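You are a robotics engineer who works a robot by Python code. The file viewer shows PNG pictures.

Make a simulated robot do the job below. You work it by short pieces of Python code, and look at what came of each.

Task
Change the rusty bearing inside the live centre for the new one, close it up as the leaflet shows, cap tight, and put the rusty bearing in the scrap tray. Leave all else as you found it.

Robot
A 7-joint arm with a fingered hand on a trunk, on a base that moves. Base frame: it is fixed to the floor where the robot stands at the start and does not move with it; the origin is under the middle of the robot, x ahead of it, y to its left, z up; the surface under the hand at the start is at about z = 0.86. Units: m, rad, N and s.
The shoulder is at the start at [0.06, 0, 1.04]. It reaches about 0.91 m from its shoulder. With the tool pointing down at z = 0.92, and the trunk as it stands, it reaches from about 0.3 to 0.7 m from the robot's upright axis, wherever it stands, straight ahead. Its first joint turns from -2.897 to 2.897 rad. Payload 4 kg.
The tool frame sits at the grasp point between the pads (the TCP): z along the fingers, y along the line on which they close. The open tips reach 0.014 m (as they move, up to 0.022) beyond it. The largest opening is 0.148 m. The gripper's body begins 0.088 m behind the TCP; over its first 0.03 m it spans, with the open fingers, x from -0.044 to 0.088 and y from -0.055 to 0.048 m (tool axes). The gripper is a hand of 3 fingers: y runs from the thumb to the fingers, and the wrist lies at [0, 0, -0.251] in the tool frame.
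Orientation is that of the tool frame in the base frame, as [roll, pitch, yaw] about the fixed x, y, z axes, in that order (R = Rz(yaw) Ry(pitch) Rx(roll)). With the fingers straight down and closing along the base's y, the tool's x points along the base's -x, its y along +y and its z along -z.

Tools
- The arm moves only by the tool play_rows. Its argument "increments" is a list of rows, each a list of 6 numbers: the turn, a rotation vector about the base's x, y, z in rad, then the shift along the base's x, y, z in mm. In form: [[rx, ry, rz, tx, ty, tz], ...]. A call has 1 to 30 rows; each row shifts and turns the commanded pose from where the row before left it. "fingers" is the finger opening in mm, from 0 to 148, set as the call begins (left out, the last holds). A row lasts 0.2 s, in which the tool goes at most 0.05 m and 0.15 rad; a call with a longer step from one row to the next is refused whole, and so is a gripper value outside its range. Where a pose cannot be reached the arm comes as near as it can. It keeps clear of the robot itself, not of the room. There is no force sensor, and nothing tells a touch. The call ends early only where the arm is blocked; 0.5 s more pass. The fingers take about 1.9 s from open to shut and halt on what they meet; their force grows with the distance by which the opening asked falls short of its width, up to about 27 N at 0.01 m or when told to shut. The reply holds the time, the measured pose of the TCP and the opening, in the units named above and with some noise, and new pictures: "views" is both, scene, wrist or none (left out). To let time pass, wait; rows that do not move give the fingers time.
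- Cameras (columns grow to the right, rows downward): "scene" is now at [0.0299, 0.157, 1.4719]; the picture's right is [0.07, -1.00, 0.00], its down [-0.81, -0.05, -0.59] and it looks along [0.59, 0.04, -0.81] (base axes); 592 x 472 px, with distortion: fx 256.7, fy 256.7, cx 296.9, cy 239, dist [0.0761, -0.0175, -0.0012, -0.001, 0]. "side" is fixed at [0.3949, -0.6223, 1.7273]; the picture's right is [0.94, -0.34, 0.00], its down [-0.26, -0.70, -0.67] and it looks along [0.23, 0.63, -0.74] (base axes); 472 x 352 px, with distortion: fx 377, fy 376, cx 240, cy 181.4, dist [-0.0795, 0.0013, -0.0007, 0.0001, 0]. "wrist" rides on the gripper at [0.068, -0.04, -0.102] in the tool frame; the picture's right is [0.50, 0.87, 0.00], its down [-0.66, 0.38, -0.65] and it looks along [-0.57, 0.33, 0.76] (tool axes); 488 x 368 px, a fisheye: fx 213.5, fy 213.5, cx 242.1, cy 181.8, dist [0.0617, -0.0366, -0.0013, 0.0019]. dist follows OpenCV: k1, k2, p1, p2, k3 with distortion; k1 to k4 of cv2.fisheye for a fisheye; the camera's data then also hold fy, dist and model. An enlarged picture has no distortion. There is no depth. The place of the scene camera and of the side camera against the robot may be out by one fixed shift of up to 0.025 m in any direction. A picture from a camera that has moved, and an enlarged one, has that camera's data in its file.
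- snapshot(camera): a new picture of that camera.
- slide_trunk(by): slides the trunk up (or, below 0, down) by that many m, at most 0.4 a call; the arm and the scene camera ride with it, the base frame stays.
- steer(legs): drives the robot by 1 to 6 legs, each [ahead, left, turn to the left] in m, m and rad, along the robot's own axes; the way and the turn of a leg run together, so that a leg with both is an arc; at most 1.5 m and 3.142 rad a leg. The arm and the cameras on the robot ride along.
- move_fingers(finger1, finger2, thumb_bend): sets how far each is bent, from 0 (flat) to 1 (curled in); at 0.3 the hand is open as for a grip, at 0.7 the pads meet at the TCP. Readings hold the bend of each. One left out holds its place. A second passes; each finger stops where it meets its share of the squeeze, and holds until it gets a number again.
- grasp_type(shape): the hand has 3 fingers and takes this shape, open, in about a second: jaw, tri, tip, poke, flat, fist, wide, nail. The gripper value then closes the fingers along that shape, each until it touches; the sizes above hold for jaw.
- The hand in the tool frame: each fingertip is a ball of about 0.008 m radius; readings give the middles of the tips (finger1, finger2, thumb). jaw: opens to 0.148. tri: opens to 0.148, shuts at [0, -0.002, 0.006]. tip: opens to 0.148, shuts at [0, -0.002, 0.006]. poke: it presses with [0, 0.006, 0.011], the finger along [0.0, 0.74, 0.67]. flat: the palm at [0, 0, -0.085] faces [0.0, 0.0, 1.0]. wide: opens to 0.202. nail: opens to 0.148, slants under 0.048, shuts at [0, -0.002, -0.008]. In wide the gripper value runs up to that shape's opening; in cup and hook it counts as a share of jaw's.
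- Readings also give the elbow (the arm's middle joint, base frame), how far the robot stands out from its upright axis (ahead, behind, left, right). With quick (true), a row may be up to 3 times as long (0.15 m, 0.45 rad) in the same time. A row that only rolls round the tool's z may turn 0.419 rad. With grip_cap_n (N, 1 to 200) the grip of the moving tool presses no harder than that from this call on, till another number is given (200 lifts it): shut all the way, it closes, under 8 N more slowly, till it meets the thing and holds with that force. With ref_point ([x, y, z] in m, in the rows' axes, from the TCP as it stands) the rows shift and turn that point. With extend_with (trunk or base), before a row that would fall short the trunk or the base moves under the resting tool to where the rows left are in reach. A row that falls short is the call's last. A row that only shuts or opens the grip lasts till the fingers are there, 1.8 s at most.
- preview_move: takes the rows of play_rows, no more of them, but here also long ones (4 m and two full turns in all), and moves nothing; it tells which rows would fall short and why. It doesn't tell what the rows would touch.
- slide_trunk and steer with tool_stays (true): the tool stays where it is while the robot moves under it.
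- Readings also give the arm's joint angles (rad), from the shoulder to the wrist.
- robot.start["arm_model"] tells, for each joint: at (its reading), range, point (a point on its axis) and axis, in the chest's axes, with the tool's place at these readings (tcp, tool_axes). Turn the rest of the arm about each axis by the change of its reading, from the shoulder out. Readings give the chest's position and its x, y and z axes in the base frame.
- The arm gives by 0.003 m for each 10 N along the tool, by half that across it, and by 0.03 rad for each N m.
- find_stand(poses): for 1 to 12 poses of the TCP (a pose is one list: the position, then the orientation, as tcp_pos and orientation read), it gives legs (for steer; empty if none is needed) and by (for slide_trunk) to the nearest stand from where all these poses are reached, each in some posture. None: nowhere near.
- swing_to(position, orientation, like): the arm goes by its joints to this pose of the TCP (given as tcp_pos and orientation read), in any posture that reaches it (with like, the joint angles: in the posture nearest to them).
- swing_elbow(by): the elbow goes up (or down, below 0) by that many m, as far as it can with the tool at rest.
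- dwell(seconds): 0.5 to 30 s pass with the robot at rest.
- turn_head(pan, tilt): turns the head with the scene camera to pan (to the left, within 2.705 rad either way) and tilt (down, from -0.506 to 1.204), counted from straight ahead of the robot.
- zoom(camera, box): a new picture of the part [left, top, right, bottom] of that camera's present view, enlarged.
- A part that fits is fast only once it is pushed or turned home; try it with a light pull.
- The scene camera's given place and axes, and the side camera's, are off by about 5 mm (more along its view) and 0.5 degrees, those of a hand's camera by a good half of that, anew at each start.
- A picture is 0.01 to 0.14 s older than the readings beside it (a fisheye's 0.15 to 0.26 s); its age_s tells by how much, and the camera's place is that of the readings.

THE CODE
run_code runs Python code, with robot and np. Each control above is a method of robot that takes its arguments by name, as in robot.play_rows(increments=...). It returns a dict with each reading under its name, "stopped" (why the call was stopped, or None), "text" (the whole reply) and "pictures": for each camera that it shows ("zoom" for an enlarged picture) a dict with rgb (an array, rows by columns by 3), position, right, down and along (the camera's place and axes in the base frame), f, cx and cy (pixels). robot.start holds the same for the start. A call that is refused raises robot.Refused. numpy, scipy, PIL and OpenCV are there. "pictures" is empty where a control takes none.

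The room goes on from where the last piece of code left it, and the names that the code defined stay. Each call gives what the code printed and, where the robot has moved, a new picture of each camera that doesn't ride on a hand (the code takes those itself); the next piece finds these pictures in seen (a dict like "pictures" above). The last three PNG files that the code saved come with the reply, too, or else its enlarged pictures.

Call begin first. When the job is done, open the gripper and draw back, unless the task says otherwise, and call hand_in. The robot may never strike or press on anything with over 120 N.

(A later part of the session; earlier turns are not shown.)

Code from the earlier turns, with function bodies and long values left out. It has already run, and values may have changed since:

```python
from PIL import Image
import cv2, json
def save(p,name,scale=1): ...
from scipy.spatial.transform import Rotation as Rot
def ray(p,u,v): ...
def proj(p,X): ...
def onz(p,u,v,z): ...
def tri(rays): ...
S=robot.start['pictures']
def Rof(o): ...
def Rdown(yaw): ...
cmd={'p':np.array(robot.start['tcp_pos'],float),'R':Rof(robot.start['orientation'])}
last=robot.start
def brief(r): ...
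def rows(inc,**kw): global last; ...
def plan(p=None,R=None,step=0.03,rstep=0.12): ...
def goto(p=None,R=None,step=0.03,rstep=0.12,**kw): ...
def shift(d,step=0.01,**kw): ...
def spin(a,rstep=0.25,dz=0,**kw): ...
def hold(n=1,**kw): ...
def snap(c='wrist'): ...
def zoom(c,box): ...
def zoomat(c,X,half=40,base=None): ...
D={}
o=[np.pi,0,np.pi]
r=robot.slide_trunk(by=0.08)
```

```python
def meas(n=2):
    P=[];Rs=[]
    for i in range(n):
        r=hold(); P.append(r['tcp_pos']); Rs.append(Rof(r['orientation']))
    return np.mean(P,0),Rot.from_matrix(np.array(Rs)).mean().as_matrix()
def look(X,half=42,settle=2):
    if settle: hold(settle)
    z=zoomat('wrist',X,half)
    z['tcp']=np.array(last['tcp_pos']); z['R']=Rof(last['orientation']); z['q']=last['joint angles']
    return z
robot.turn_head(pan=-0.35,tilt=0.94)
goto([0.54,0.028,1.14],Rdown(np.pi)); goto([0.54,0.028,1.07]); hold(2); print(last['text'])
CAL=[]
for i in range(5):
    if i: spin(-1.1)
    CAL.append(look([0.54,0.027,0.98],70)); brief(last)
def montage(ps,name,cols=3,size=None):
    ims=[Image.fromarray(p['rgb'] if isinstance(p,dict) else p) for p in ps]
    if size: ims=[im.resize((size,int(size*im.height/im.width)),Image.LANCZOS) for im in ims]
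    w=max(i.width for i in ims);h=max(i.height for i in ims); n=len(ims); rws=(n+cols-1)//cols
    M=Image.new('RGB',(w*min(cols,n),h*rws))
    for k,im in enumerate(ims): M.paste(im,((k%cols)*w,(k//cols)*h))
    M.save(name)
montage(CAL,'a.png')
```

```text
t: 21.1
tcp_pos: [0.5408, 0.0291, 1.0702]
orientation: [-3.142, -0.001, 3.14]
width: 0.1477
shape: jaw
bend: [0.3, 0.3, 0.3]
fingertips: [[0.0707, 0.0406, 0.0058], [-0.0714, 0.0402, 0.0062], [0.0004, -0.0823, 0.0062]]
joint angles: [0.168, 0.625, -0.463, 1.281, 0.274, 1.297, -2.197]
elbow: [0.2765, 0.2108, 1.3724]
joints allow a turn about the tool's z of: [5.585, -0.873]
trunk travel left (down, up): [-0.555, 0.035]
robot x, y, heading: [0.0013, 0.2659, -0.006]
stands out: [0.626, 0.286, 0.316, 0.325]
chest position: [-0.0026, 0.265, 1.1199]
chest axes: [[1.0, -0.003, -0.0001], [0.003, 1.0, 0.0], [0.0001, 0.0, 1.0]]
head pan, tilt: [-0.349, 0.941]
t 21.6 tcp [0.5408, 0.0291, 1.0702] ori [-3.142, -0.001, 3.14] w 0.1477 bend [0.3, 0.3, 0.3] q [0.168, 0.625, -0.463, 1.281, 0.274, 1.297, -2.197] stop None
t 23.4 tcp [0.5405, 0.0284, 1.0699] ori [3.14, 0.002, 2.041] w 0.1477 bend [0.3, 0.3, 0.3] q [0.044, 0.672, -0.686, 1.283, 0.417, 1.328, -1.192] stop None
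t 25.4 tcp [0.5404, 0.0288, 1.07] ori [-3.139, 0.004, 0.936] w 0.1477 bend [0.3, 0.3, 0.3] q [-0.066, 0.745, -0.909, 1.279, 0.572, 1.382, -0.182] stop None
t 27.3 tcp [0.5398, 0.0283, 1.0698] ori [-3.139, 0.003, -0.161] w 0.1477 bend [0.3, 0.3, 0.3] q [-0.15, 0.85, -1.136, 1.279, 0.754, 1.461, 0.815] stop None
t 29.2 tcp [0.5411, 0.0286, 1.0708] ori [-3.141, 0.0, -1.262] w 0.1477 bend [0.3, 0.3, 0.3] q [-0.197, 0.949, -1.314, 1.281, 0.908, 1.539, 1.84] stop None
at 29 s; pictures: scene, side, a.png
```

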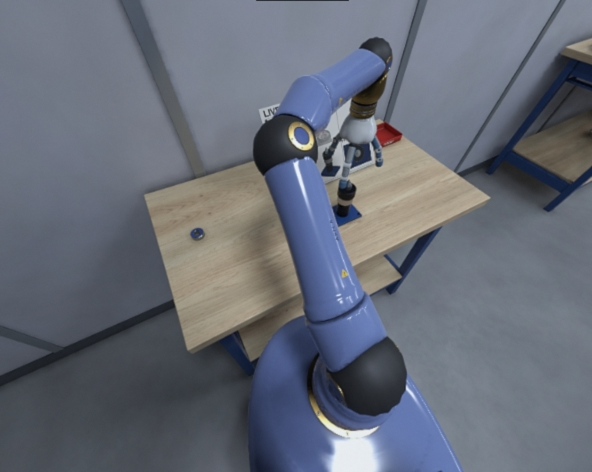

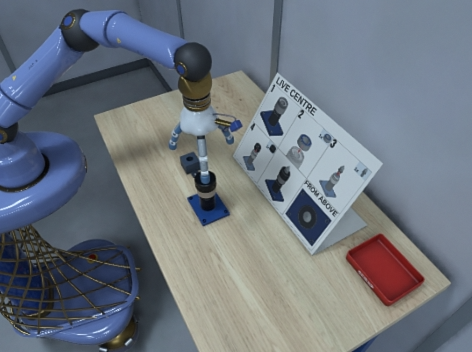

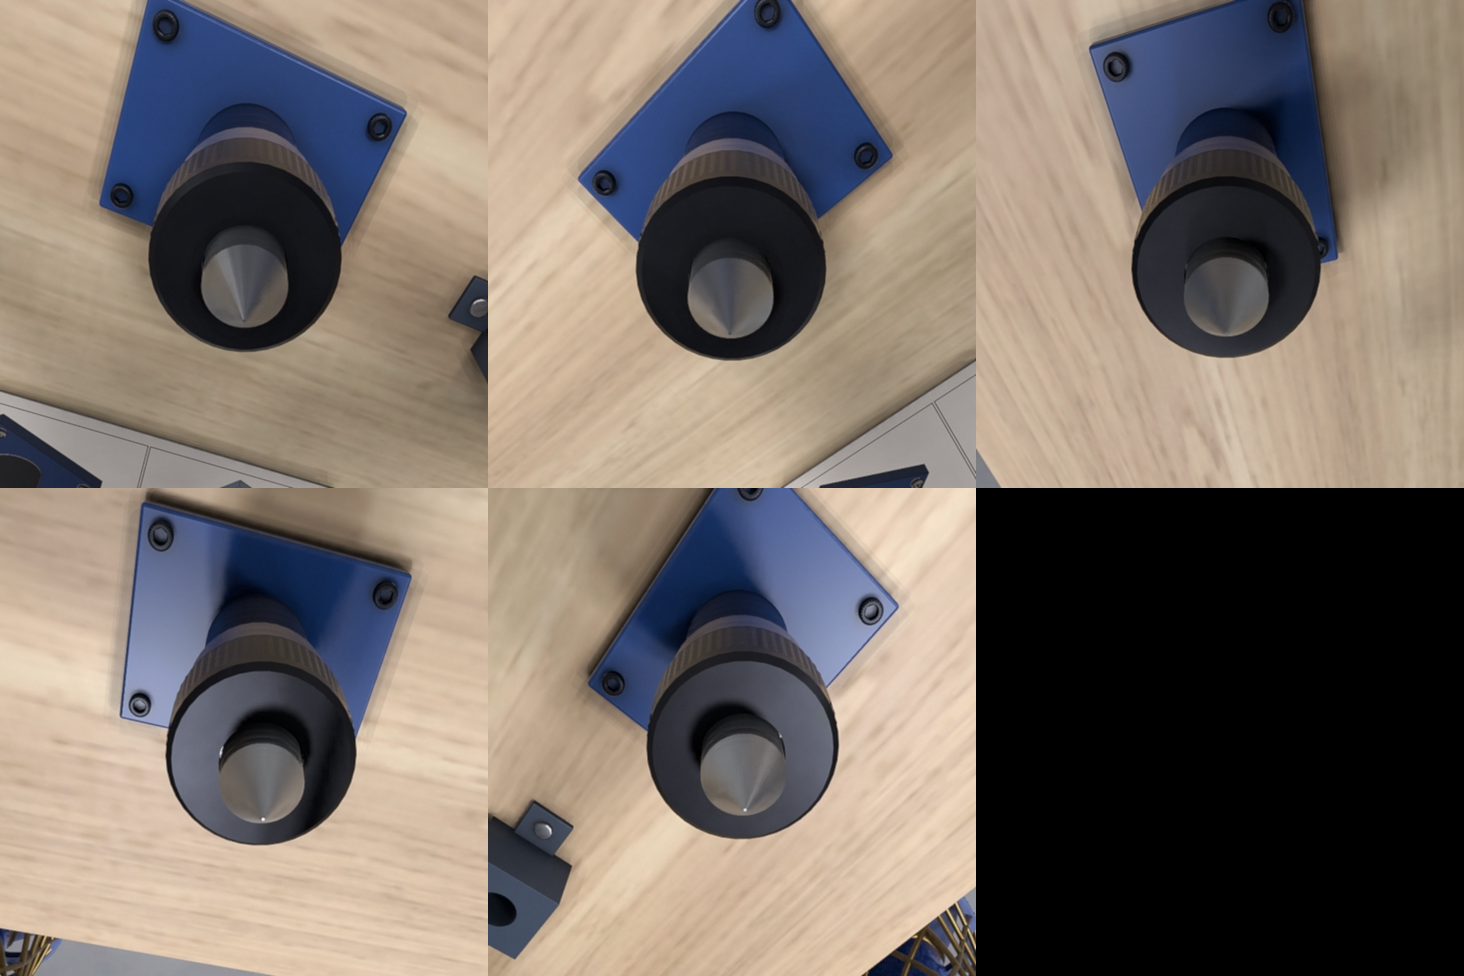

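```python
goto([0.54,0.028,1.12]); CAL.append(look([0.54,0.027,0.95],62)); brief(last)
spin(1.5); goto([0.57,0.06,1.08]); CAL.append(look([0.54,0.027,0.95],75)); brief(last)
spin(1.5); goto([0.54,0.028,1.045]); CAL.append(look([0.54,0.027,0.965],85)); brief(last)
goto([0.54,0.028,1.09]); goto([0.50,0.07,1.09],Rdown(np.pi-0.3)); CAL.append(look([0.54,0.027,0.95],75)); brief(last)
montage(CAL[5:],'a.png',cols=2)
```

```text
t 30.5 tcp [0.5394, 0.0273, 1.1186] ori [-3.141, 0.0, -1.26] w 0.1477 bend [0.3, 0.3, 0.3] q [-0.164, 0.897, -1.326, 1.169, 0.864, 1.642, 1.883] stop None
t 33.5 tcp [0.5706, 0.0596, 1.0793] ori [3.141, 0.001, 0.236] w 0.1477 bend [0.3, 0.3, 0.3] q [-0.159, 0.841, -1.054, 1.18, 0.705, 1.484, 0.55] stop None
t 36.4 tcp [0.5412, 0.0279, 1.0438] ori [3.137, 0.004, 1.737] w 0.1477 bend [0.3, 0.3, 0.3] q [-0.009, 0.716, -0.771, 1.333, 0.497, 1.281, -0.942] stop None
t 40.1 tcp [0.4991, 0.069, 1.0898] ori [3.138, 0.006, 2.842] w 0.1477 bend [0.3, 0.3, 0.3] q [-0.009, 0.452, -0.583, 1.518, 0.26, 1.243, -1.883] stop None
at 40 s; pictures: scene, side, a.png
```

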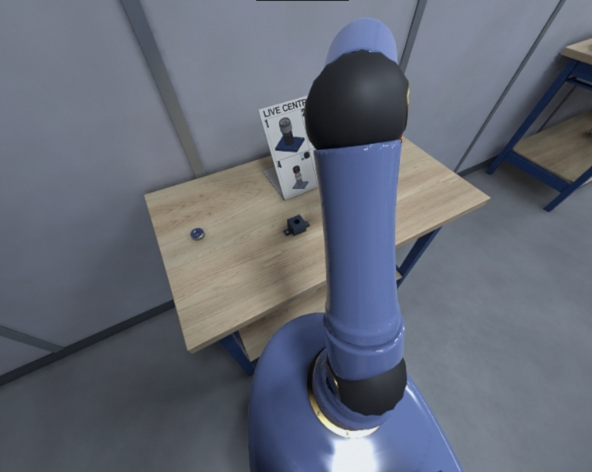

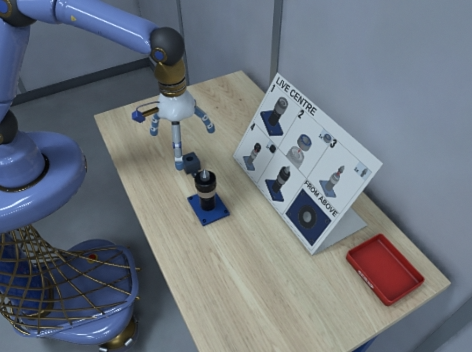

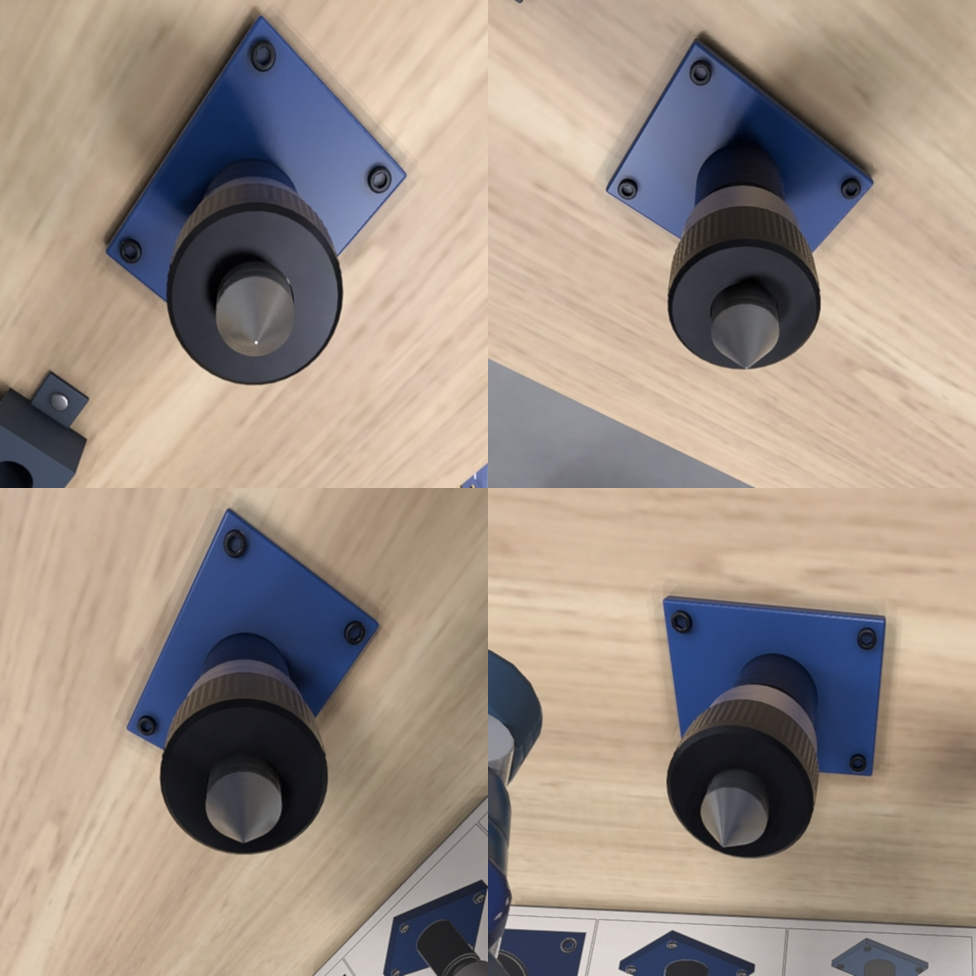

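```python
from scipy.optimize import least_squares
tips=[(243,320),(729-488,333),(1227-976,332),(263,819-488),(744.5-488,809.5-488),(256,342.5),(746-488,367.5),(244.5,841.5-488),(724.5-488,847-488)]
bolts=[[(166,26),(379,128),(121.5,195)],[(767-488,13),(865.5-488,156),(604-488,183.5)],[(1116-976,66.5),(1280.5-976,17.5)],
[(160.5,535.5-488),(385.5,594.5-488),(139.5,705-488)],[(871-488,610.5-488),(613-488,684-488)],
[(262.5,56),(379.5,179.5),(129.5,251)],[(700.5-488,72.5),(850.5-488,189),(628-488,189)],[(235.5,544-488),(355,633-488),(147,725.5-488)],[(681.5-488,622-488),(867-488,638.5-488),(857.5-488,763-488)]]
B0=[];obs=[]
for i,p in enumerate(CAL):
    obs.append((i,0,tips[i]))
    for uv in bolts[i]:
        X=onz(p,*uv,0.872)
        for k,b in enumerate(B0):
            if np.linalg.norm(b-X)<0.015: break
        else: B0.append(X); k=len(B0)-1
        obs.append((i,k+1,uv))
print(np.array(B0))
def corr(p,x):
    q=dict(p); C=np.stack([p['right'],p['down'],p['along']],1)
    U,_,Vt=np.linalg.svd(C); C=U@Vt
    q['position']=np.array(p['position'])+C@x[3:6]
    C2=C@Rot.from_rotvec(x[:3]).as_matrix()
    q['right'],q['down'],q['along']=C2.T
    return q
def res(x):
    P=x[6:].reshape(-1,3); out=[]
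    cs=[corr(p,x[:6]) for p in CAL]
    for i,k,uv in obs: out+=list(proj(cs[i],P[k])[0]+0.5-np.array(uv))
    return np.array(out+list(x[:3]/0.005)+list(x[3:6]/0.003))
x0=np.r_[np.zeros(6),[0.54,0.0265,1.016],np.ravel(B0)]
s=least_squares(res,x0,x_scale=1e-3)
print(s.x[:6]); print(s.x[6:].reshape(-1,3), s.x[9:].reshape(-1,3).mean(0)); print('rms',np.sqrt(np.mean(s.fun[:-6]**2)))
print(np.c_[[o[:2] for o in obs],s.fun[:-6].reshape(-1,2)])
print(np.sqrt(np.diag(np.linalg.inv(s.jac.T@s.jac)))[:9])
for p in CAL: print(p['R'].T@(p['position']-p['tcp']), p['R'].T@p['along'],p['f'])
```

```text
[[ 0.513  -0.0237  0.872 ]
 [ 0.5005  0.0669  0.872 ]
 [ 0.5778 -0.0147  0.872 ]
 [ 0.5681  0.0753  0.872 ]]
[ 0.0122  0.     -0.0015 -0.0017  0.0008  0.0021]
[[ 0.5399  0.0243  1.0169]
 [ 0.5132 -0.0269  0.8649]
 [ 0.5001  0.0656  0.8639]
 [ 0.5796 -0.0176  0.8652]
 [ 0.5664  0.075   0.8644]] [0.5398 0.024  0.8646]
rms 1.489328486089927
[[ 0.      0.     -0.1035  1.4432]
 [ 0.      1.     -0.3844 -0.4716]
 [ 0.      2.      0.1079 -0.9308]
 [ 0.      3.     -0.8487  1.1792]
 [ 1.      0.      1.0961 -2.9511]
 [ 1.      2.     -0.3155 -3.1753]
 [ 1.      4.      0.0489 -1.6926]
 [ 1.      1.     -0.5849 -1.6531]
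 [ 2.      0.      1.1877  3.4158]
 [ 2.      2.      1.7848  2.7938]
 [ 2.      4.      0.9854  2.1565]
 [ 3.      0.     -3.9456 -0.6239]
 [ 3.      4.     -2.6151 -0.3284]
 [ 3.      3.     -2.4352  0.841 ]
 [ 3.      2.     -1.9007 -0.6029]
 [ 4.      0.      2.3426 -0.8803]
 [ 4.      1.      0.934   0.4559]
 [ 4.      4.      0.8655 -1.0227]
 [ 5.      0.     -0.0695 -2.0926]
 [ 5.      3.      0.839  -1.6497]
 [ 5.      1.     -0.0085 -0.5579]
 [ 5.      4.      0.8179 -0.4662]
 [ 6.      0.     -0.7356  0.4536]
 [ 6.      4.     -1.3885 -0.8238]
 [ 6.      3.     -0.6324 -0.2447]
 [ 6.      2.     -1.3354 -1.1225]
 [ 7.      0.      0.6112  0.5355]
 [ 7.      2.      0.7356  3.0498]
 [ 7.      4.     -0.1935  2.1539]
 [ 7.      1.      1.277   2.15  ]
 [ 8.      0.     -0.487  -0.1053]
 [ 8.      1.      1.9426  0.7773]
 [ 8.      2.      1.1443  0.7529]
 [ 8.      4.      1.6394  0.7153]]
[0.0023 0.0019 0.0022 0.0003 0.002  0.0023 0.0001 0.0001 0.003 ]
[ 0.0683 -0.0396 -0.0999] [-0.5688  0.3252  0.7555] 647.6
[ 0.067  -0.0388 -0.1012] [-0.5664  0.3247  0.7575] 648.6
[ 0.0683 -0.0399 -0.1008] [-0.5645  0.3288  0.757 ] 652.2
[ 0.0697 -0.0391 -0.1004] [-0.5672  0.3277  0.7556] 651.2
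[ 0.0687 -0.0397 -0.0996] [-0.5656  0.3288  0.7562] 649.6
[ 0.0677 -0.0399 -0.1018] [-0.5676  0.3277  0.7553] 711.1
[ 0.0687 -0.0407 -0.1014] [-0.5668  0.3304  0.7547] 622.5
[ 0.0686 -0.0404 -0.1034] [-0.5651  0.3246  0.7585] 518.2
[ 0.0683 -0.0389 -0.1025] [-0.5672  0.3248  0.7569] 581.8
at 40 s; pictures: none, as the robot has not moved
```

```python
AM=robot.start['arm_model']
def fk(q,chest=np.array([-0.0026,0.265,1.1199]),CA=Rot.from_euler('z',0.003).as_matrix()):
    T=np.eye(4)
    for a,q0,pt,ax in zip(q,AM['at'],AM['point'],AM['axis']):
        ax=np.array(ax)/np.linalg.norm(ax); Rj=Rot.from_rotvec(ax*(a-q0)).as_matrix()
        M=np.eye(4);M[:3,:3]=Rj;M[:3,3]=np.array(pt)-Rj@np.array(pt); T=T@M
    p=T[:3,:3]@np.array(AM['tcp'])+T[:3,3]
    R0=np.array(AM['tool_axes']).T; U,_,Vt=np.linalg.svd(R0); R0=U@Vt
    return CA@p+chest, CA@T[:3,:3]@R0
cm=[((0.54,0.028,1.07),np.pi-1.1*i) for i in range(5)]+[((0.54,0.028,1.12),np.pi-4.4),((0.57,0.06,1.08),np.pi-2.9),((0.54,0.028,1.045),np.pi-1.4),((0.50,0.07,1.09),np.pi-0.3)]
Cm=np.mean([p['R'].T@np.stack([p['right'],p['down'],p['along']],1) for p in CAL],0); U,_,Vt=np.linalg.svd(Cm); Cm=U@Vt
tm=np.mean([p['R'].T@(p['position']-p['tcp']) for p in CAL],0); print(Cm,tm)
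def frompose(p,P,R,C=None,t=None):
    q=dict(p); C=Cm if C is None else C; t=tm if t is None else t
    q['position']=np.array(P)+R@t; q['right'],q['down'],q['along']=(R@C).T; return q
src={'pic':CAL,'read':[frompose(p,p['tcp'],p['R']) for p in CAL],'cmd':[frompose(p,c[0],Rdown(c[1])) for p,c in zip(CAL,cm)],'fk':[frompose(p,*fk(p['q'])) for p in CAL]}
FIT={}
for n,L in src.items():
    def res(x):
        P=x[6:].reshape(-1,3); out=[]
        cs=[corr(p,x[:6]) for p in L]
        for i,k,uv in obs: out+=list(proj(cs[i],P[k])[0]+0.5-np.array(uv))
        return np.array(out+list(x[:3]/0.005)+list(x[3:6]/0.003))
    s=least_squares(res,x0,x_scale=1e-3); FIT[n]=s.x
    print(n,'rms',np.sqrt(np.mean(s.fun[:-6]**2)),s.x[:6],s.x[6:9],s.x[9:].reshape(-1,3).mean(0))
for p,c in zip(CAL,cm):
    P,R=fk(p['q']); print((p['tcp']-c[0])*1000,(P-c[0])*1000,Rot.from_matrix(p['R']@Rdown(c[1]).T).as_rotvec()*1000,Rot.from_matrix(R@Rdown(c[1]).T).as_rotvec()*1000)
```

```text
[[ 0.5001 -0.6549 -0.5666]
 [ 0.866   0.3785  0.3269]
 [ 0.0003 -0.6542  0.7564]] [ 0.0684 -0.0397 -0.1012]
pic rms 1.489328486089927 [ 0.0122  0.     -0.0015 -0.0017  0.0008  0.0021] [0.5399 0.0243 1.0169] [0.5398 0.024  0.8646]
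read rms 1.2298737001701705 [-0.0044 -0.     -0.0024 -0.0017 -0.0009 -0.0007] [0.5395 0.0246 1.0185] [0.5395 0.0245 0.8737]
cmd rms 1.3500331280415545 [ 0.0044 -0.0033  0.0031 -0.0013  0.0002  0.0002] [0.5391 0.0242 1.0177] [0.5391 0.024  0.8671]
fk rms 1.1421154638274449 [ 0.0039 -0.0011  0.0015 -0.0014  0.0011 -0.0009] [0.5396 0.0282 1.0196] [0.5395 0.0282 0.8707]
[0.8 1.1 0.2] [ 0.978   4.2627 -0.2494] [ 0.4081  0.9997 -1.5929] [-0.774   0.0869  0.8459]
[ 0.5  0.4 -0.1] [0.2133 3.8906 0.0268] [-1.0607 -2.3263 -0.5911] [-1.2172  0.3273  4.5961]
[0.4 0.8 0. ] [0.5352 4.5599 1.0029] [-1.6958  4.4549 -5.5978] [-2.5052  2.6079  3.3818]
[-0.2  0.3 -0.2] [ 0.214   4.2135 -0.2501] [ 3.0367  2.5495 -2.5965] [2.0296 3.5457 3.5676]
[1.1 0.6 0.8] [1.0891 3.7812 0.2889] [ 0.1811 -0.5643 -3.5927] [ 1.3328 -2.5659  1.9328]
[-0.6 -0.7 -1.4] [-0.5215  4.1017 -1.2967] [ 0.1817 -0.5641 -1.5927] [1.7156 0.2747 4.6564]
[ 0.6 -0.4 -0.7] [-0.3678  5.1598 -0.0111] [-0.8124  0.8314 -5.5924] [-2.1799  2.063   2.6616]
[ 1.2 -0.1 -1.2] [0.7493 3.5308 1.4458] [-3.1731 -5.1984 -4.5835] [-3.8875 -4.748   0.1088]
[-0.9 -1.  -0.2] [ 0.2211  3.5442 -0.0676] [ 1.6604 -6.7934  0.4181] [-0.1831 -6.6063  4.8456]
at 40 s; pictures: none, as the robot has not moved
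```

```python
XC=FIT['read'][:6].copy()
AX=np.array([0.5395,0.0244])
def cal(p): return corr(frompose(p,p['tcp'],p['R']),XC)
def circ(c,r,z,n=120):
    a=np.linspace(0,2*np.pi,n); return np.c_[c[0]+r*np.cos(a),c[1]+r*np.sin(a),np.full(n,z)]
def overlay(p,curves,scale=2,gamma=1.0):
    im=(255*(p['rgb']/255.)**gamma).astype(np.uint8)
    im=cv2.resize(im,None,fx=scale,fy=scale,interpolation=cv2.INTER_CUBIC)
    cols=[(255,0,0),(0,255,0),(0,255,255),(255,255,0),(255,0,255),(255,128,0),(255,255,255)]
    for k,c in enumerate(curves):
        uv=(proj(p,c)+0.5)*scale
        for u,v in uv[::2] if len(uv)>10 else uv: 
            if abs(u)<1e4 and abs(v)<1e4: cv2.circle(im,(int(round(u)),int(round(v))),1 if len(uv)>10 else 3,cols[k%7],-1)
    return im
def fitcirc(p,uvs,c=None,r=None,z=None,init=(0.54,0.024,0.02,0.97)):
    # least squares: pixels lie on a level circle; any of centre, r, z may be fixed
    def un(x):
        x=list(x); cc=np.array(c) if c is not None else np.array([x.pop(0),x.pop(0)]); rr=r if r is not None else x.pop(0); zz=z if z is not None else x.pop(0); return cc,rr,zz
    def f(x):
        cc,rr,zz=un(x); return [1000*(np.linalg.norm(onz(p,u-0.5,v-0.5,zz)[:2]-cc)-rr) for u,v in uvs]
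    x0=([] if c is not None else list(init[:2]))+([] if r is not None else [init[2]])+([] if z is not None else [init[3]])
    s=least_squares(f,x0,x_scale=1e-3); return (*un(s.x),np.round(s.fun,2))
p=cal(CAL[6])
im=overlay(p,[circ(AX,0.025,0.982),circ(AX,0.025,0.958),circ(AX,0.01,0.998),[[*AX,1.018]]],3,0.6)[350:1200,400:1200]; save(im,'a.png')
p=cal(CAL[3])
im=overlay(p,[circ(AX,0.025,0.982),circ(AX,0.025,0.958),circ(AX,0.01,0.998),[[*AX,1.018]]],3,0.6)[250:1150,400:1200]; save(im,'b.png')
sd=snap('side'); z=zoomat('side',[0.54,0.024,0.94],38,sd); SIDE0=z; save(z,'c.png',2)
```

```text
at 40 s; pictures: a.png, b.png, c.png
```

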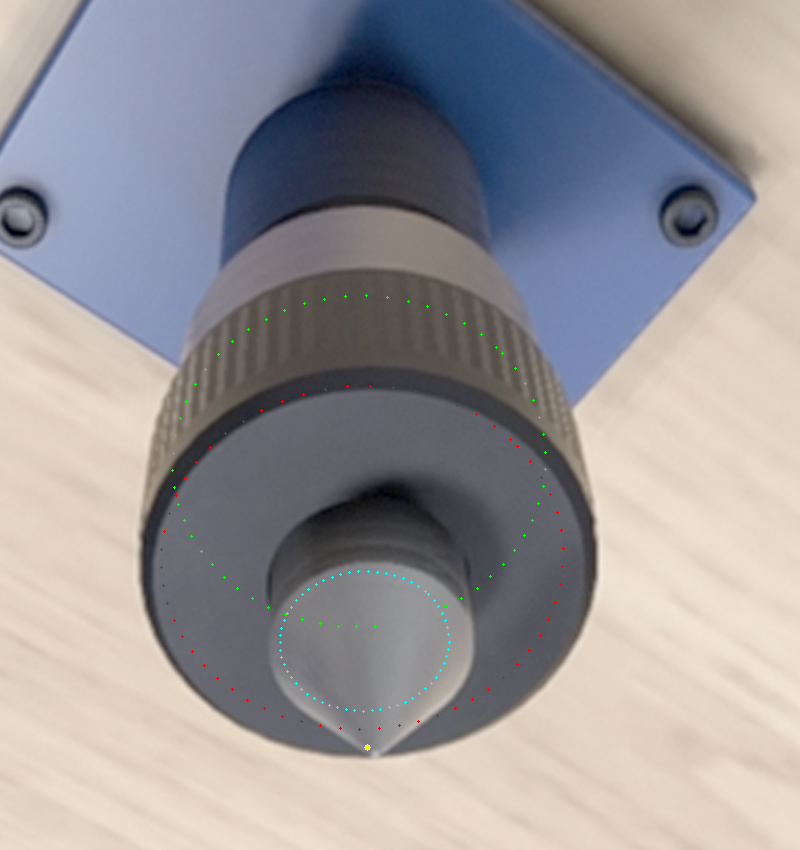

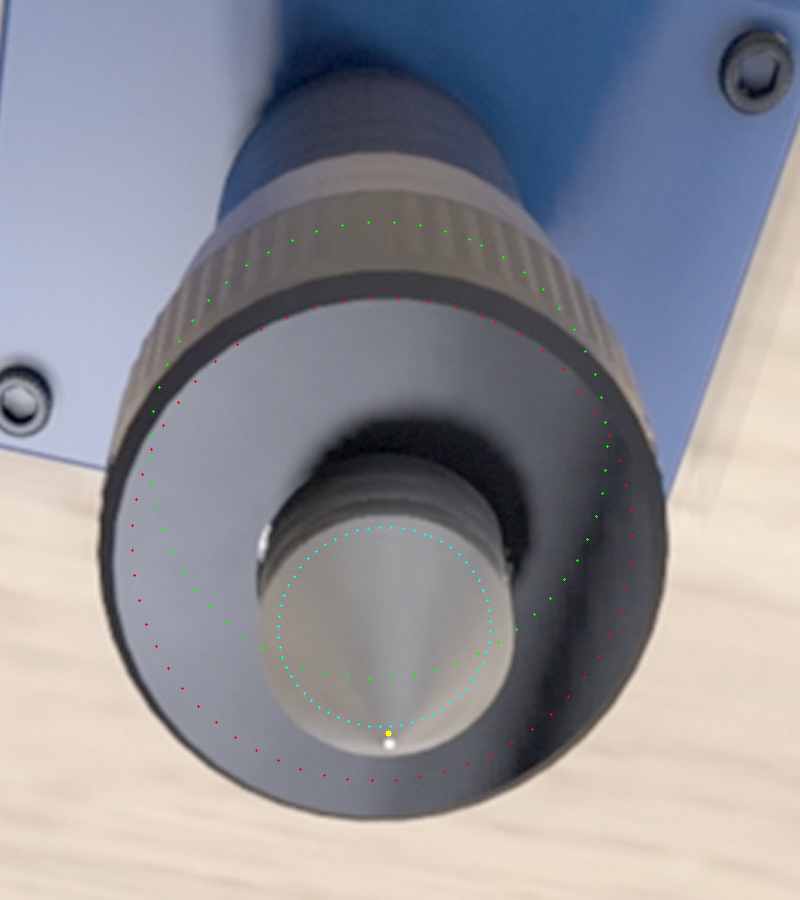

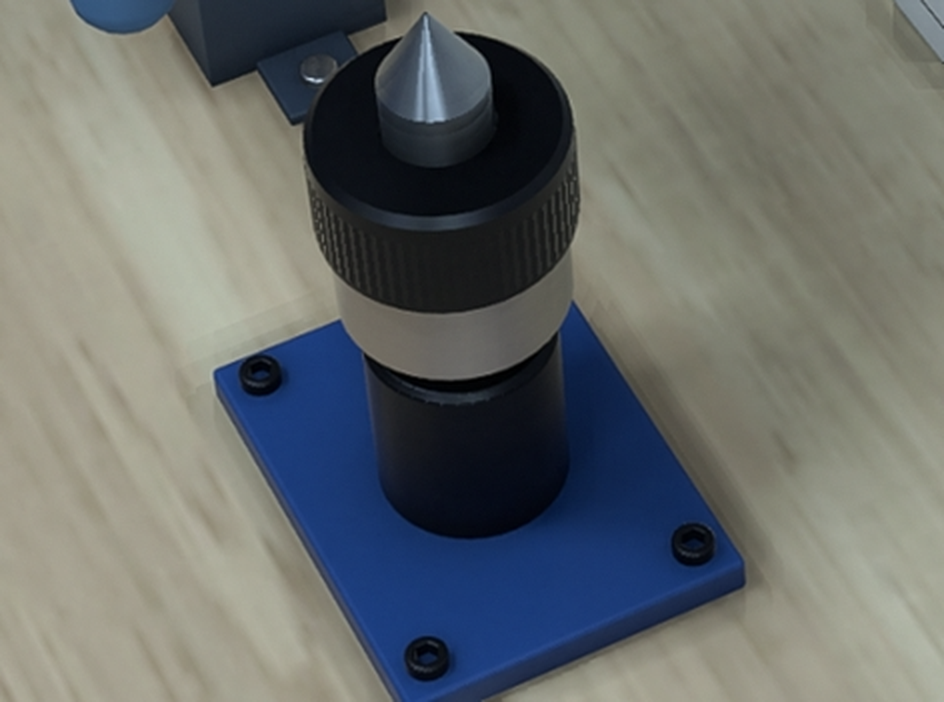

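```python
Pb=FIT['read'][6:].reshape(-1,3).copy(); print(Pb)
sobs=[(Pb[0],(426,12)),(Pb[2],(260,372)),(Pb[3],(692,542)),(Pb[1],(427,656))]
def sres(x):
    q=dict(SIDE0); q['position']=SIDE0['position']+x
    return np.concatenate([proj(q,X)[0]+0.5-np.array(uv)/2 for X,uv in sobs]+[x/0.02])
s=least_squares(sres,np.zeros(3),x_scale=1e-3); SOFF=s.x; print(SOFF,s.fun)
def calside(p):
    q=dict(p); q['position']=p['position']+SOFF; return q
q=calside(SIDE0)
H=lambda L:[(u/2,v/2) for u,v in L]
print('captop',fitcirc(q,H([(444,215),(308,128),(571,120)]),c=AX))
print('capcham',fitcirc(q,H([(445,231),(303,135),(577,130)]),c=AX))
print('capbot',fitcirc(q,H([(450,311),(340,276),(560,262)]),c=AX,r=0.0285))
print('bodybot',fitcirc(q,H([(455,380),(341,310),(572,300)]),c=AX))
print('cone',fitcirc(q,H([(434,122),(374,80),(491,76)]),c=AX))
print('plate corner',onz(q,745/2,585/2,0.86),onz(q,744/2,566/2,0.868))
print(tri([ray(q,744/2,586/2),(np.array([*onz(q,743/2,566/2,0.870)[:2],0.]),np.array([0,0,1.]))]))
p=cal(CAL[3]); T=lambda L:[((u+400)/3,(v+250)/3) for u,v in L]
print(fitcirc(p,T([(385,297),(114,555),(655,555),(385,817)]),c=AX))
print(fitcirc(p,T([(385,514),(258,630),(514,630),(385,757)]),c=AX))
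print(fitcirc(p,T([(385,270),(100,545),(668,545)]),c=AX))
print(fitcirc(p,T([(380,190)]),c=AX,r=0.0285))
```

```text
[[ 0.5395  0.0246  1.0185]
 [ 0.5136 -0.0253  0.8732]
 [ 0.5006  0.0651  0.874 ]
 [ 0.5783 -0.0163  0.8735]
 [ 0.5655  0.0744  0.874 ]]
[ 0.0011 -0.0062 -0.0227] [ 0.7487  0.2788 -0.1349 -0.5567  0.001   0.5203 -0.6733 -0.2593  0.0575 -0.3106 -1.1341]
captop (array([0.5395, 0.0244]), np.float64(0.027480964239535714), np.float64(0.9870602251070038), array([-0.06, -0.25,  0.31]))
capcham (array([0.5395, 0.0244]), np.float64(0.028702803449785912), np.float64(0.9835041263498727), array([-0.03, -0.12,  0.15]))
capbot (array([0.5395, 0.0244]), 0.0285, np.float64(0.95778946883668), array([-0.14,  0.04,  0.19]))
bodybot (array([0.5395, 0.0244]), np.float64(0.025429855625616275), np.float64(0.9314993344965724), array([-0.03, -0.13,  0.16]))
cone (array([0.5395, 0.0244]), np.float64(0.05670635124717201), np.float64(0.9355556983230606), array([-9.98,  6.22,  3.75]))
plate corner [ 0.5888 -0.0221  0.86  ] [ 0.5885 -0.0227  0.868 ]
(array([ 0.5879, -0.0241,  0.8626]), array([0., 0.]))
(array([0.5395, 0.0244]), np.float64(0.02652414238290989), np.float64(0.9871273157150254), array([ 0.04, -0.2 ,  0.15,  0.01]))
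(array([0.5395, 0.0244]), np.float64(0.01202188448676803), np.float64(1.0002872935646618), array([ 0.09, -0.2 ,  0.05,  0.06]))
(array([0.5395, 0.0244]), np.float64(0.028092821343325327), np.float64(0.9846245781796765), array([ 0.02, -0.18,  0.16]))
(array([0.5395, 0.0244]), 0.0285, np.float64(0.9600794194321077), array([0.]))
at 40 s; pictures: none, as the robot has not moved
```

```python
goto([0.50,-0.08,1.09],Rdown(np.pi-1.05))
ims=[]
for w in (75,56,40,24):
    r=hold(3,fingers=w); r=hold(2); print(w,r['width'],r['bend'],r['fingertips'])
    if w in(56,24):
        ims.append(zoomat('side',cmd['p']+[0,0,0.03],55)); ims.append(snap())
montage(ims,'a.png',cols=2,size=700)
```

```text
75 0.0741 [0.5, 0.5, 0.5] [[0.0392, 0.0213, 0.005], [-0.0398, 0.0222, 0.0058], [-0.0001, -0.0457, 0.0057]]
56 0.0571 [0.55, 0.55, 0.54] [[0.0311, 0.0175, 0.0062], [-0.0308, 0.018, 0.0059], [-0.0001, -0.0362, 0.006]]
40 0.0395 [0.59, 0.59, 0.59] [[0.0238, 0.0146, 0.0063], [-0.0237, 0.0138, 0.006], [-0.0001, -0.0284, 0.0064]]
24 0.0229 [0.64, 0.64, 0.64] [[0.0167, 0.0104, 0.0063], [-0.0168, 0.0102, 0.0065], [0.0003, -0.0206, 0.0065]]
at 51 s; pictures: scene, side, a.png
```

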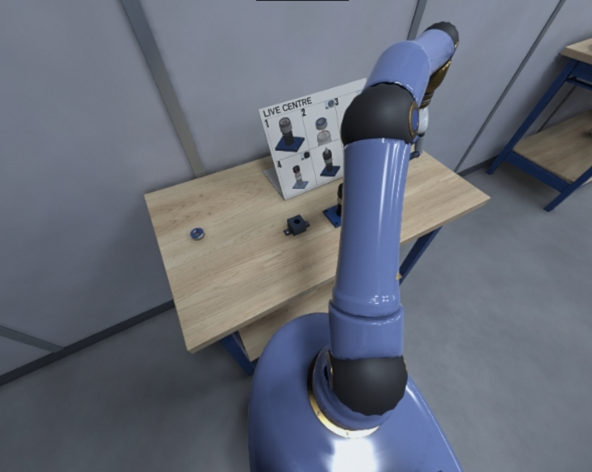

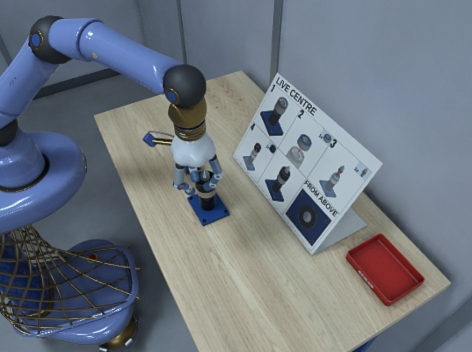

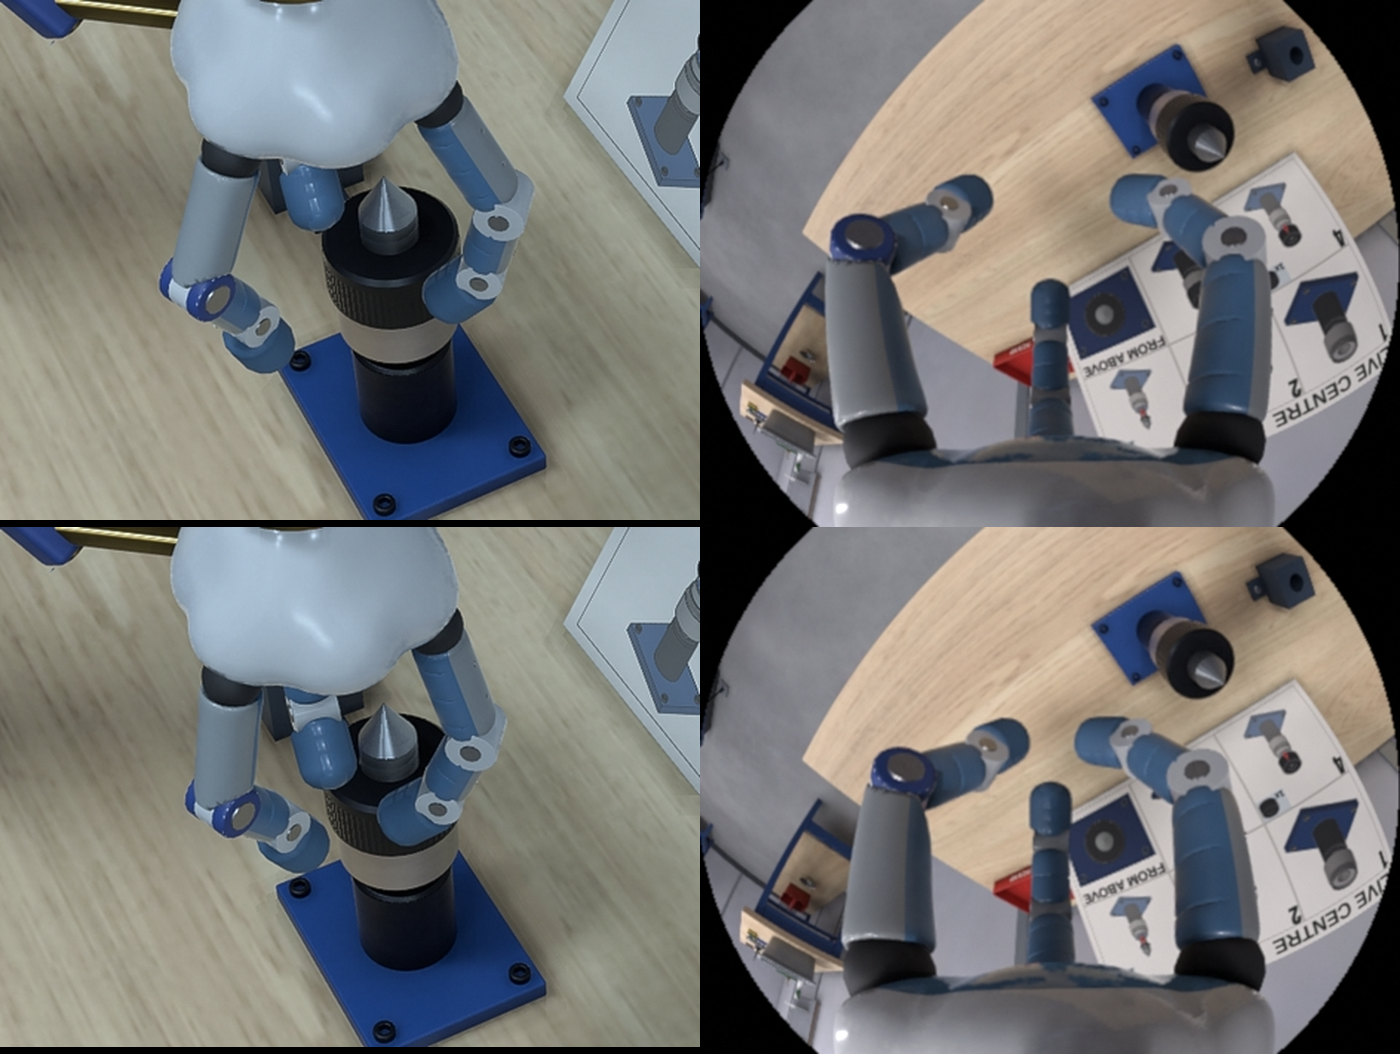

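```python
def yawof(R): return np.arctan2(R[1,0],R[0,0])
hold(2,fingers=85)
goto([*AX,1.07]); spin(-4.0); brief(last); print(yawof(cmd['R']))
goto([*AX,1.02]); goto([*AX,0.979],step=0.012); hold(3); print(last['text'])
def sview(X=None,half=38): return calside(zoomat('side',[0.54,0.024,0.975] if X is None else X,half))
w=look([*AX,0.985],85); p=cal(w)
save(overlay(p,[circ(AX,0.0265,0.987),[[*AX,1.0185]]],2,0.7),'a.png'); save(sview(),'b.png',2)
```

```text
t 57.3 tcp [0.5386, 0.0253, 1.072] ori [-3.136, 0.004, -1.91] w 0.0846 bend [0.47, 0.47, 0.48] q [-0.209, 1.021, -1.429, 1.281, 1.011, 1.606, 2.438] stop None
-1.9084073464101983
t: 60.2
tcp_pos: [0.5404, 0.0238, 0.978]
orientation: [-3.139, 0.003, -1.906]
width: 0.0847
shape: jaw
bend: [0.47, 0.47, 0.48]
fingertips: [[0.0432, 0.0251, 0.006], [-0.0428, 0.0251, 0.0058], [-0.0001, -0.0497, 0.0056]]
joint angles: [-0.23, 1.129, -1.347, 1.421, 1.101, 1.436, 2.368]
elbow: [0.3646, 0.301, 1.2528]
joints allow a turn about the tool's z of: [0.698, -6.283]
trunk travel left (down, up): [-0.555, 0.035]
robot x, y, heading: [0.0013, 0.2659, -0.006]
stands out: [0.621, 0.286, 0.316, 0.344]
chest position: [-0.0014, 0.2639, 1.1191]
chest axes: [[1.0, -0.003, -0.0001], [0.003, 1.0, 0.0], [0.0001, 0.0, 1.0]]
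head pan, tilt: [-0.349, 0.941]
at 61 s; pictures: scene, side, a.png, b.png
```

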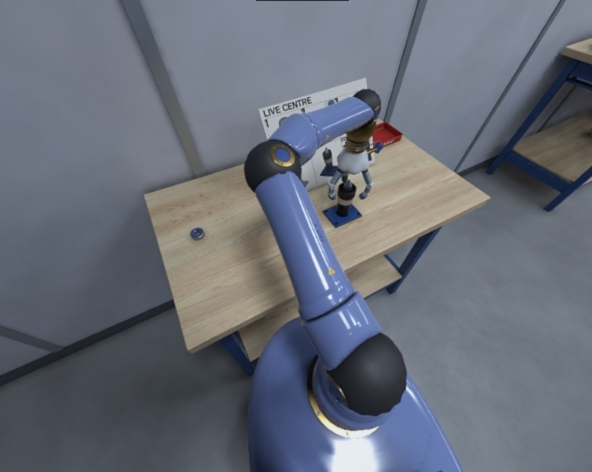

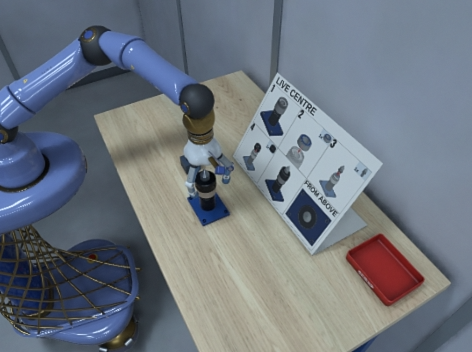

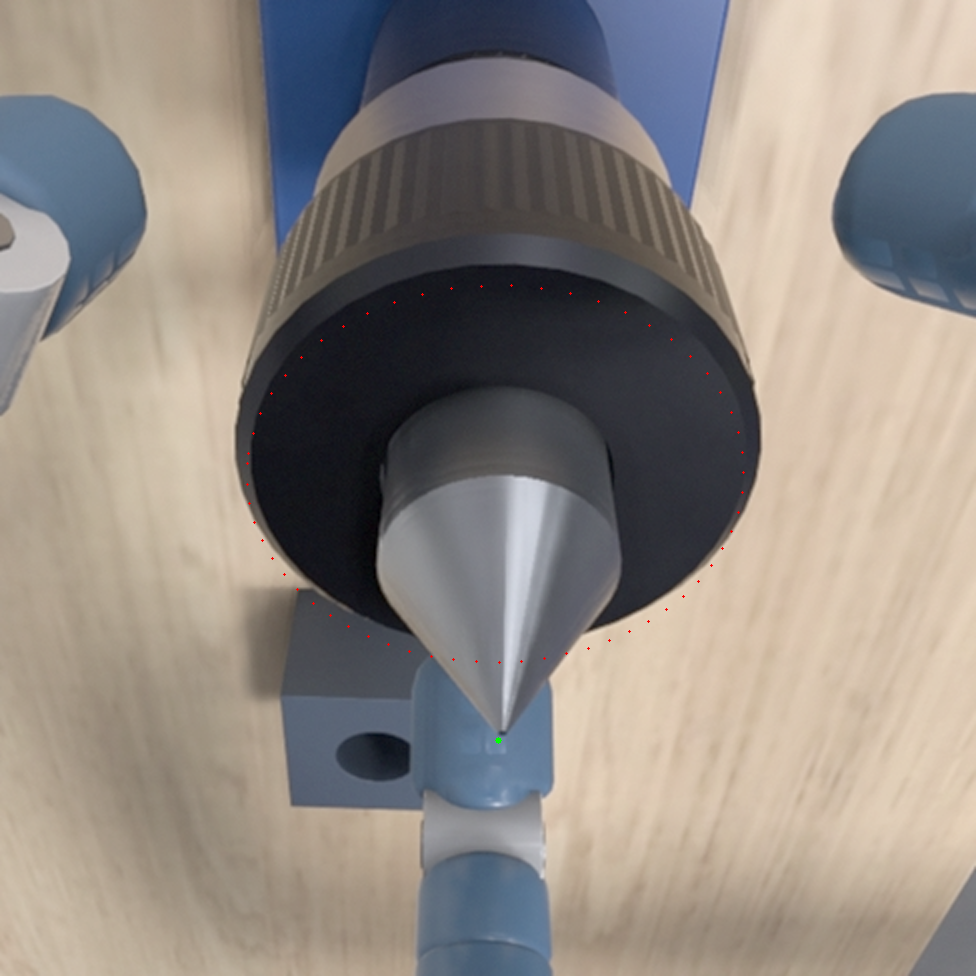

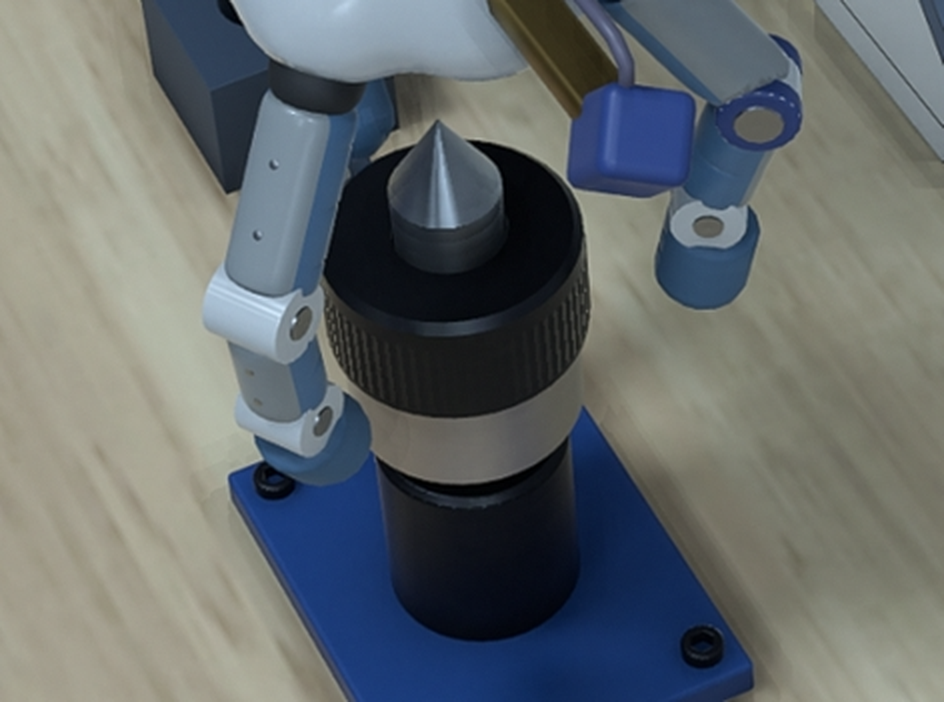

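```python
def tipcentre(n=4):
    T=np.mean([hold()['fingertips'] for i in range(n)],0)
    A=2*(T[1:,:2]-T[0,:2]); b=(T[1:,:2]**2).sum(1)-(T[0,:2]**2).sum()
    c=np.linalg.solve(A,b); return c,np.linalg.norm(T[0,:2]-c),T
hold(2,fingers=66); r=hold(3,fingers=0,grip_cap_n=6); hold(3); brief(last)
c,rr,T=tipcentre(); print(c,rr,T); print('axis by touch',np.array(last['tcp_pos'])+Rof(last['orientation'])@np.r_[c,0.006], 'cmd',cmd['p']+cmd['R']@np.r_[c,0.006])
w=look([*AX,0.985],85); p=cal(w); G0=w
save(overlay(p,[circ(AX,0.0265,0.987),[[*AX,1.0185]]],2,0.7),'a.png'); save(sview(),'b.png',2)
```

```text
t 64.1 tcp [0.5407, 0.0245, 0.9775] ori [-3.14, 0.001, -1.904] w 0.0518 bend [0.55, 0.56, 0.56] q [-0.232, 1.129, -1.347, 1.419, 1.1, 1.436, 2.368] stop None
[0.0002 0.0005] 0.03386309678258648 [[ 0.0301  0.0164  0.0056]
 [-0.0291  0.0174  0.0063]
 [-0.0001 -0.0334  0.0061]]
axis by touch [0.5402 0.0244 0.9715] cmd [0.539  0.0243 0.973 ]
at 66 s; pictures: scene, side, a.png, b.png
```

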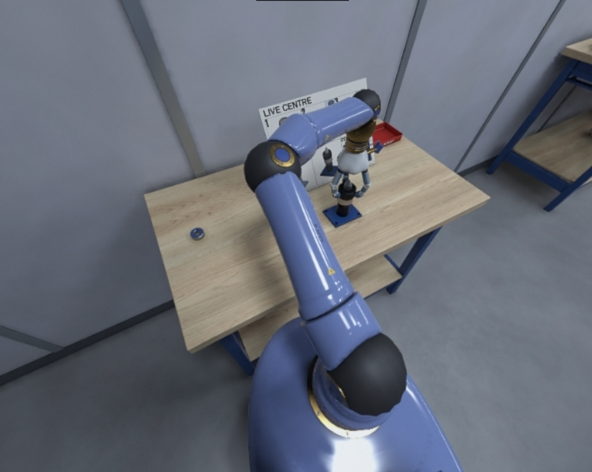

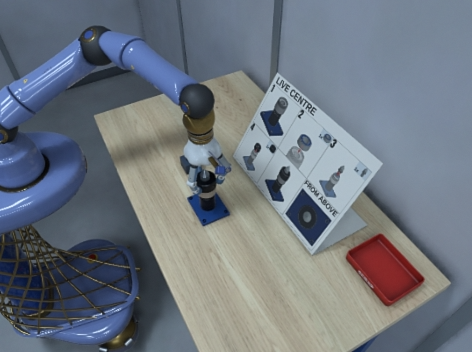

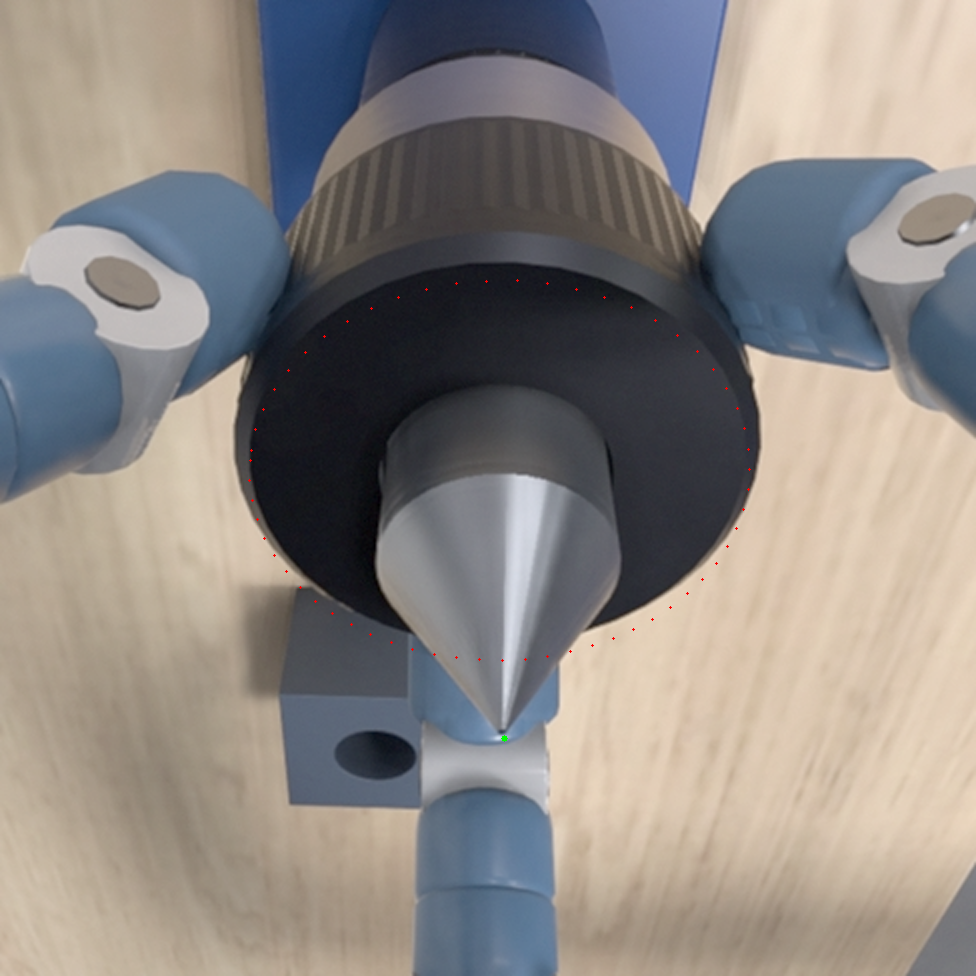

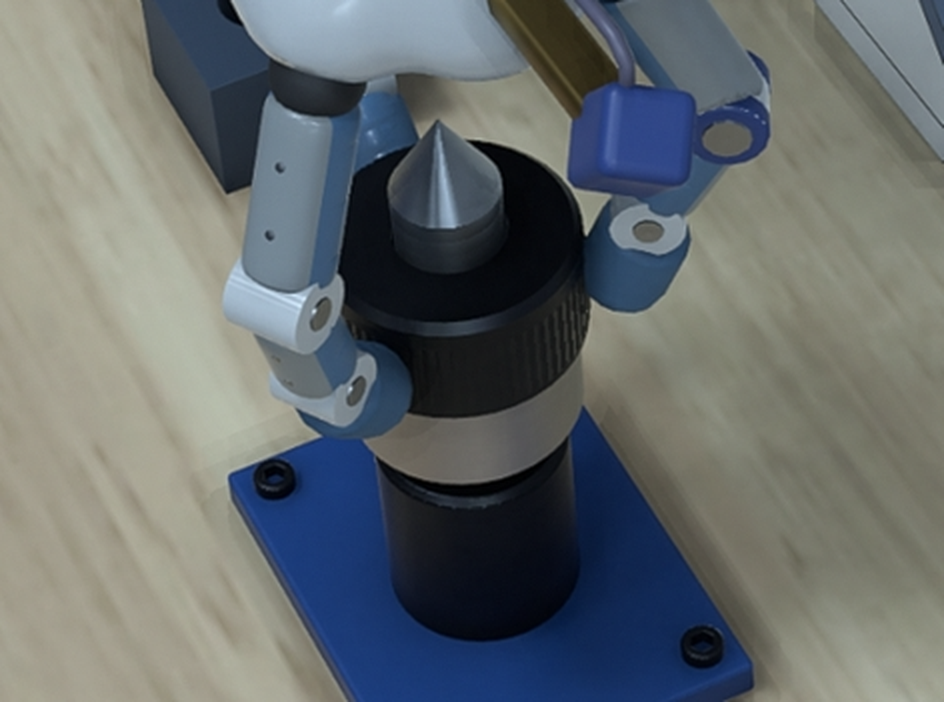

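```python
hold(4,fingers=0,grip_cap_n=200); brief(last)
BOXW=[160,100,330,228]
def wz(box=None,settle=1):
    if settle: hold(settle)
    z=zoom('wrist',BOXW if box is None else box); z['tcp']=np.array(last['tcp_pos']); z['R']=Rof(last['orientation']); z['q']=last['joint angles']; return z
print(proj(snap(),[*AX,0.985]))
L=[wz()]; Sv=[sview(half=25)]
turned=0
for a in (0.3,0.7):
    spin(a,rstep=0.08,dz=0.0003*a); turned+=a; L.append(wz()); Sv.append(sview(half=25)); brief(last)
montage(L+Sv,'a.png')
```

```text
t 67.4 tcp [0.5408, 0.0233, 0.9769] ori [-3.141, 0.001, -1.908] w 0.0512 bend [0.56, 0.57, 0.56] q [-0.229, 1.131, -1.346, 1.414, 1.098, 1.438, 2.374] stop None
[[243.3792 178.9314]]
t 69.8 tcp [0.5399, 0.024, 0.9774] ori [3.14, 0.0, -1.62] w 0.0509 bend [0.57, 0.56, 0.56] q [-0.225, 1.11, -1.321, 1.415, 1.07, 1.419, 2.094] stop None
t 72.2 tcp [0.5401, 0.026, 0.977] ori [3.138, 0.005, -0.908] w 0.0506 bend [0.56, 0.57, 0.56] q [-0.199, 1.042, -1.218, 1.412, 0.974, 1.36, 1.426] stop None
at 72 s; pictures: scene, side, a.png
```

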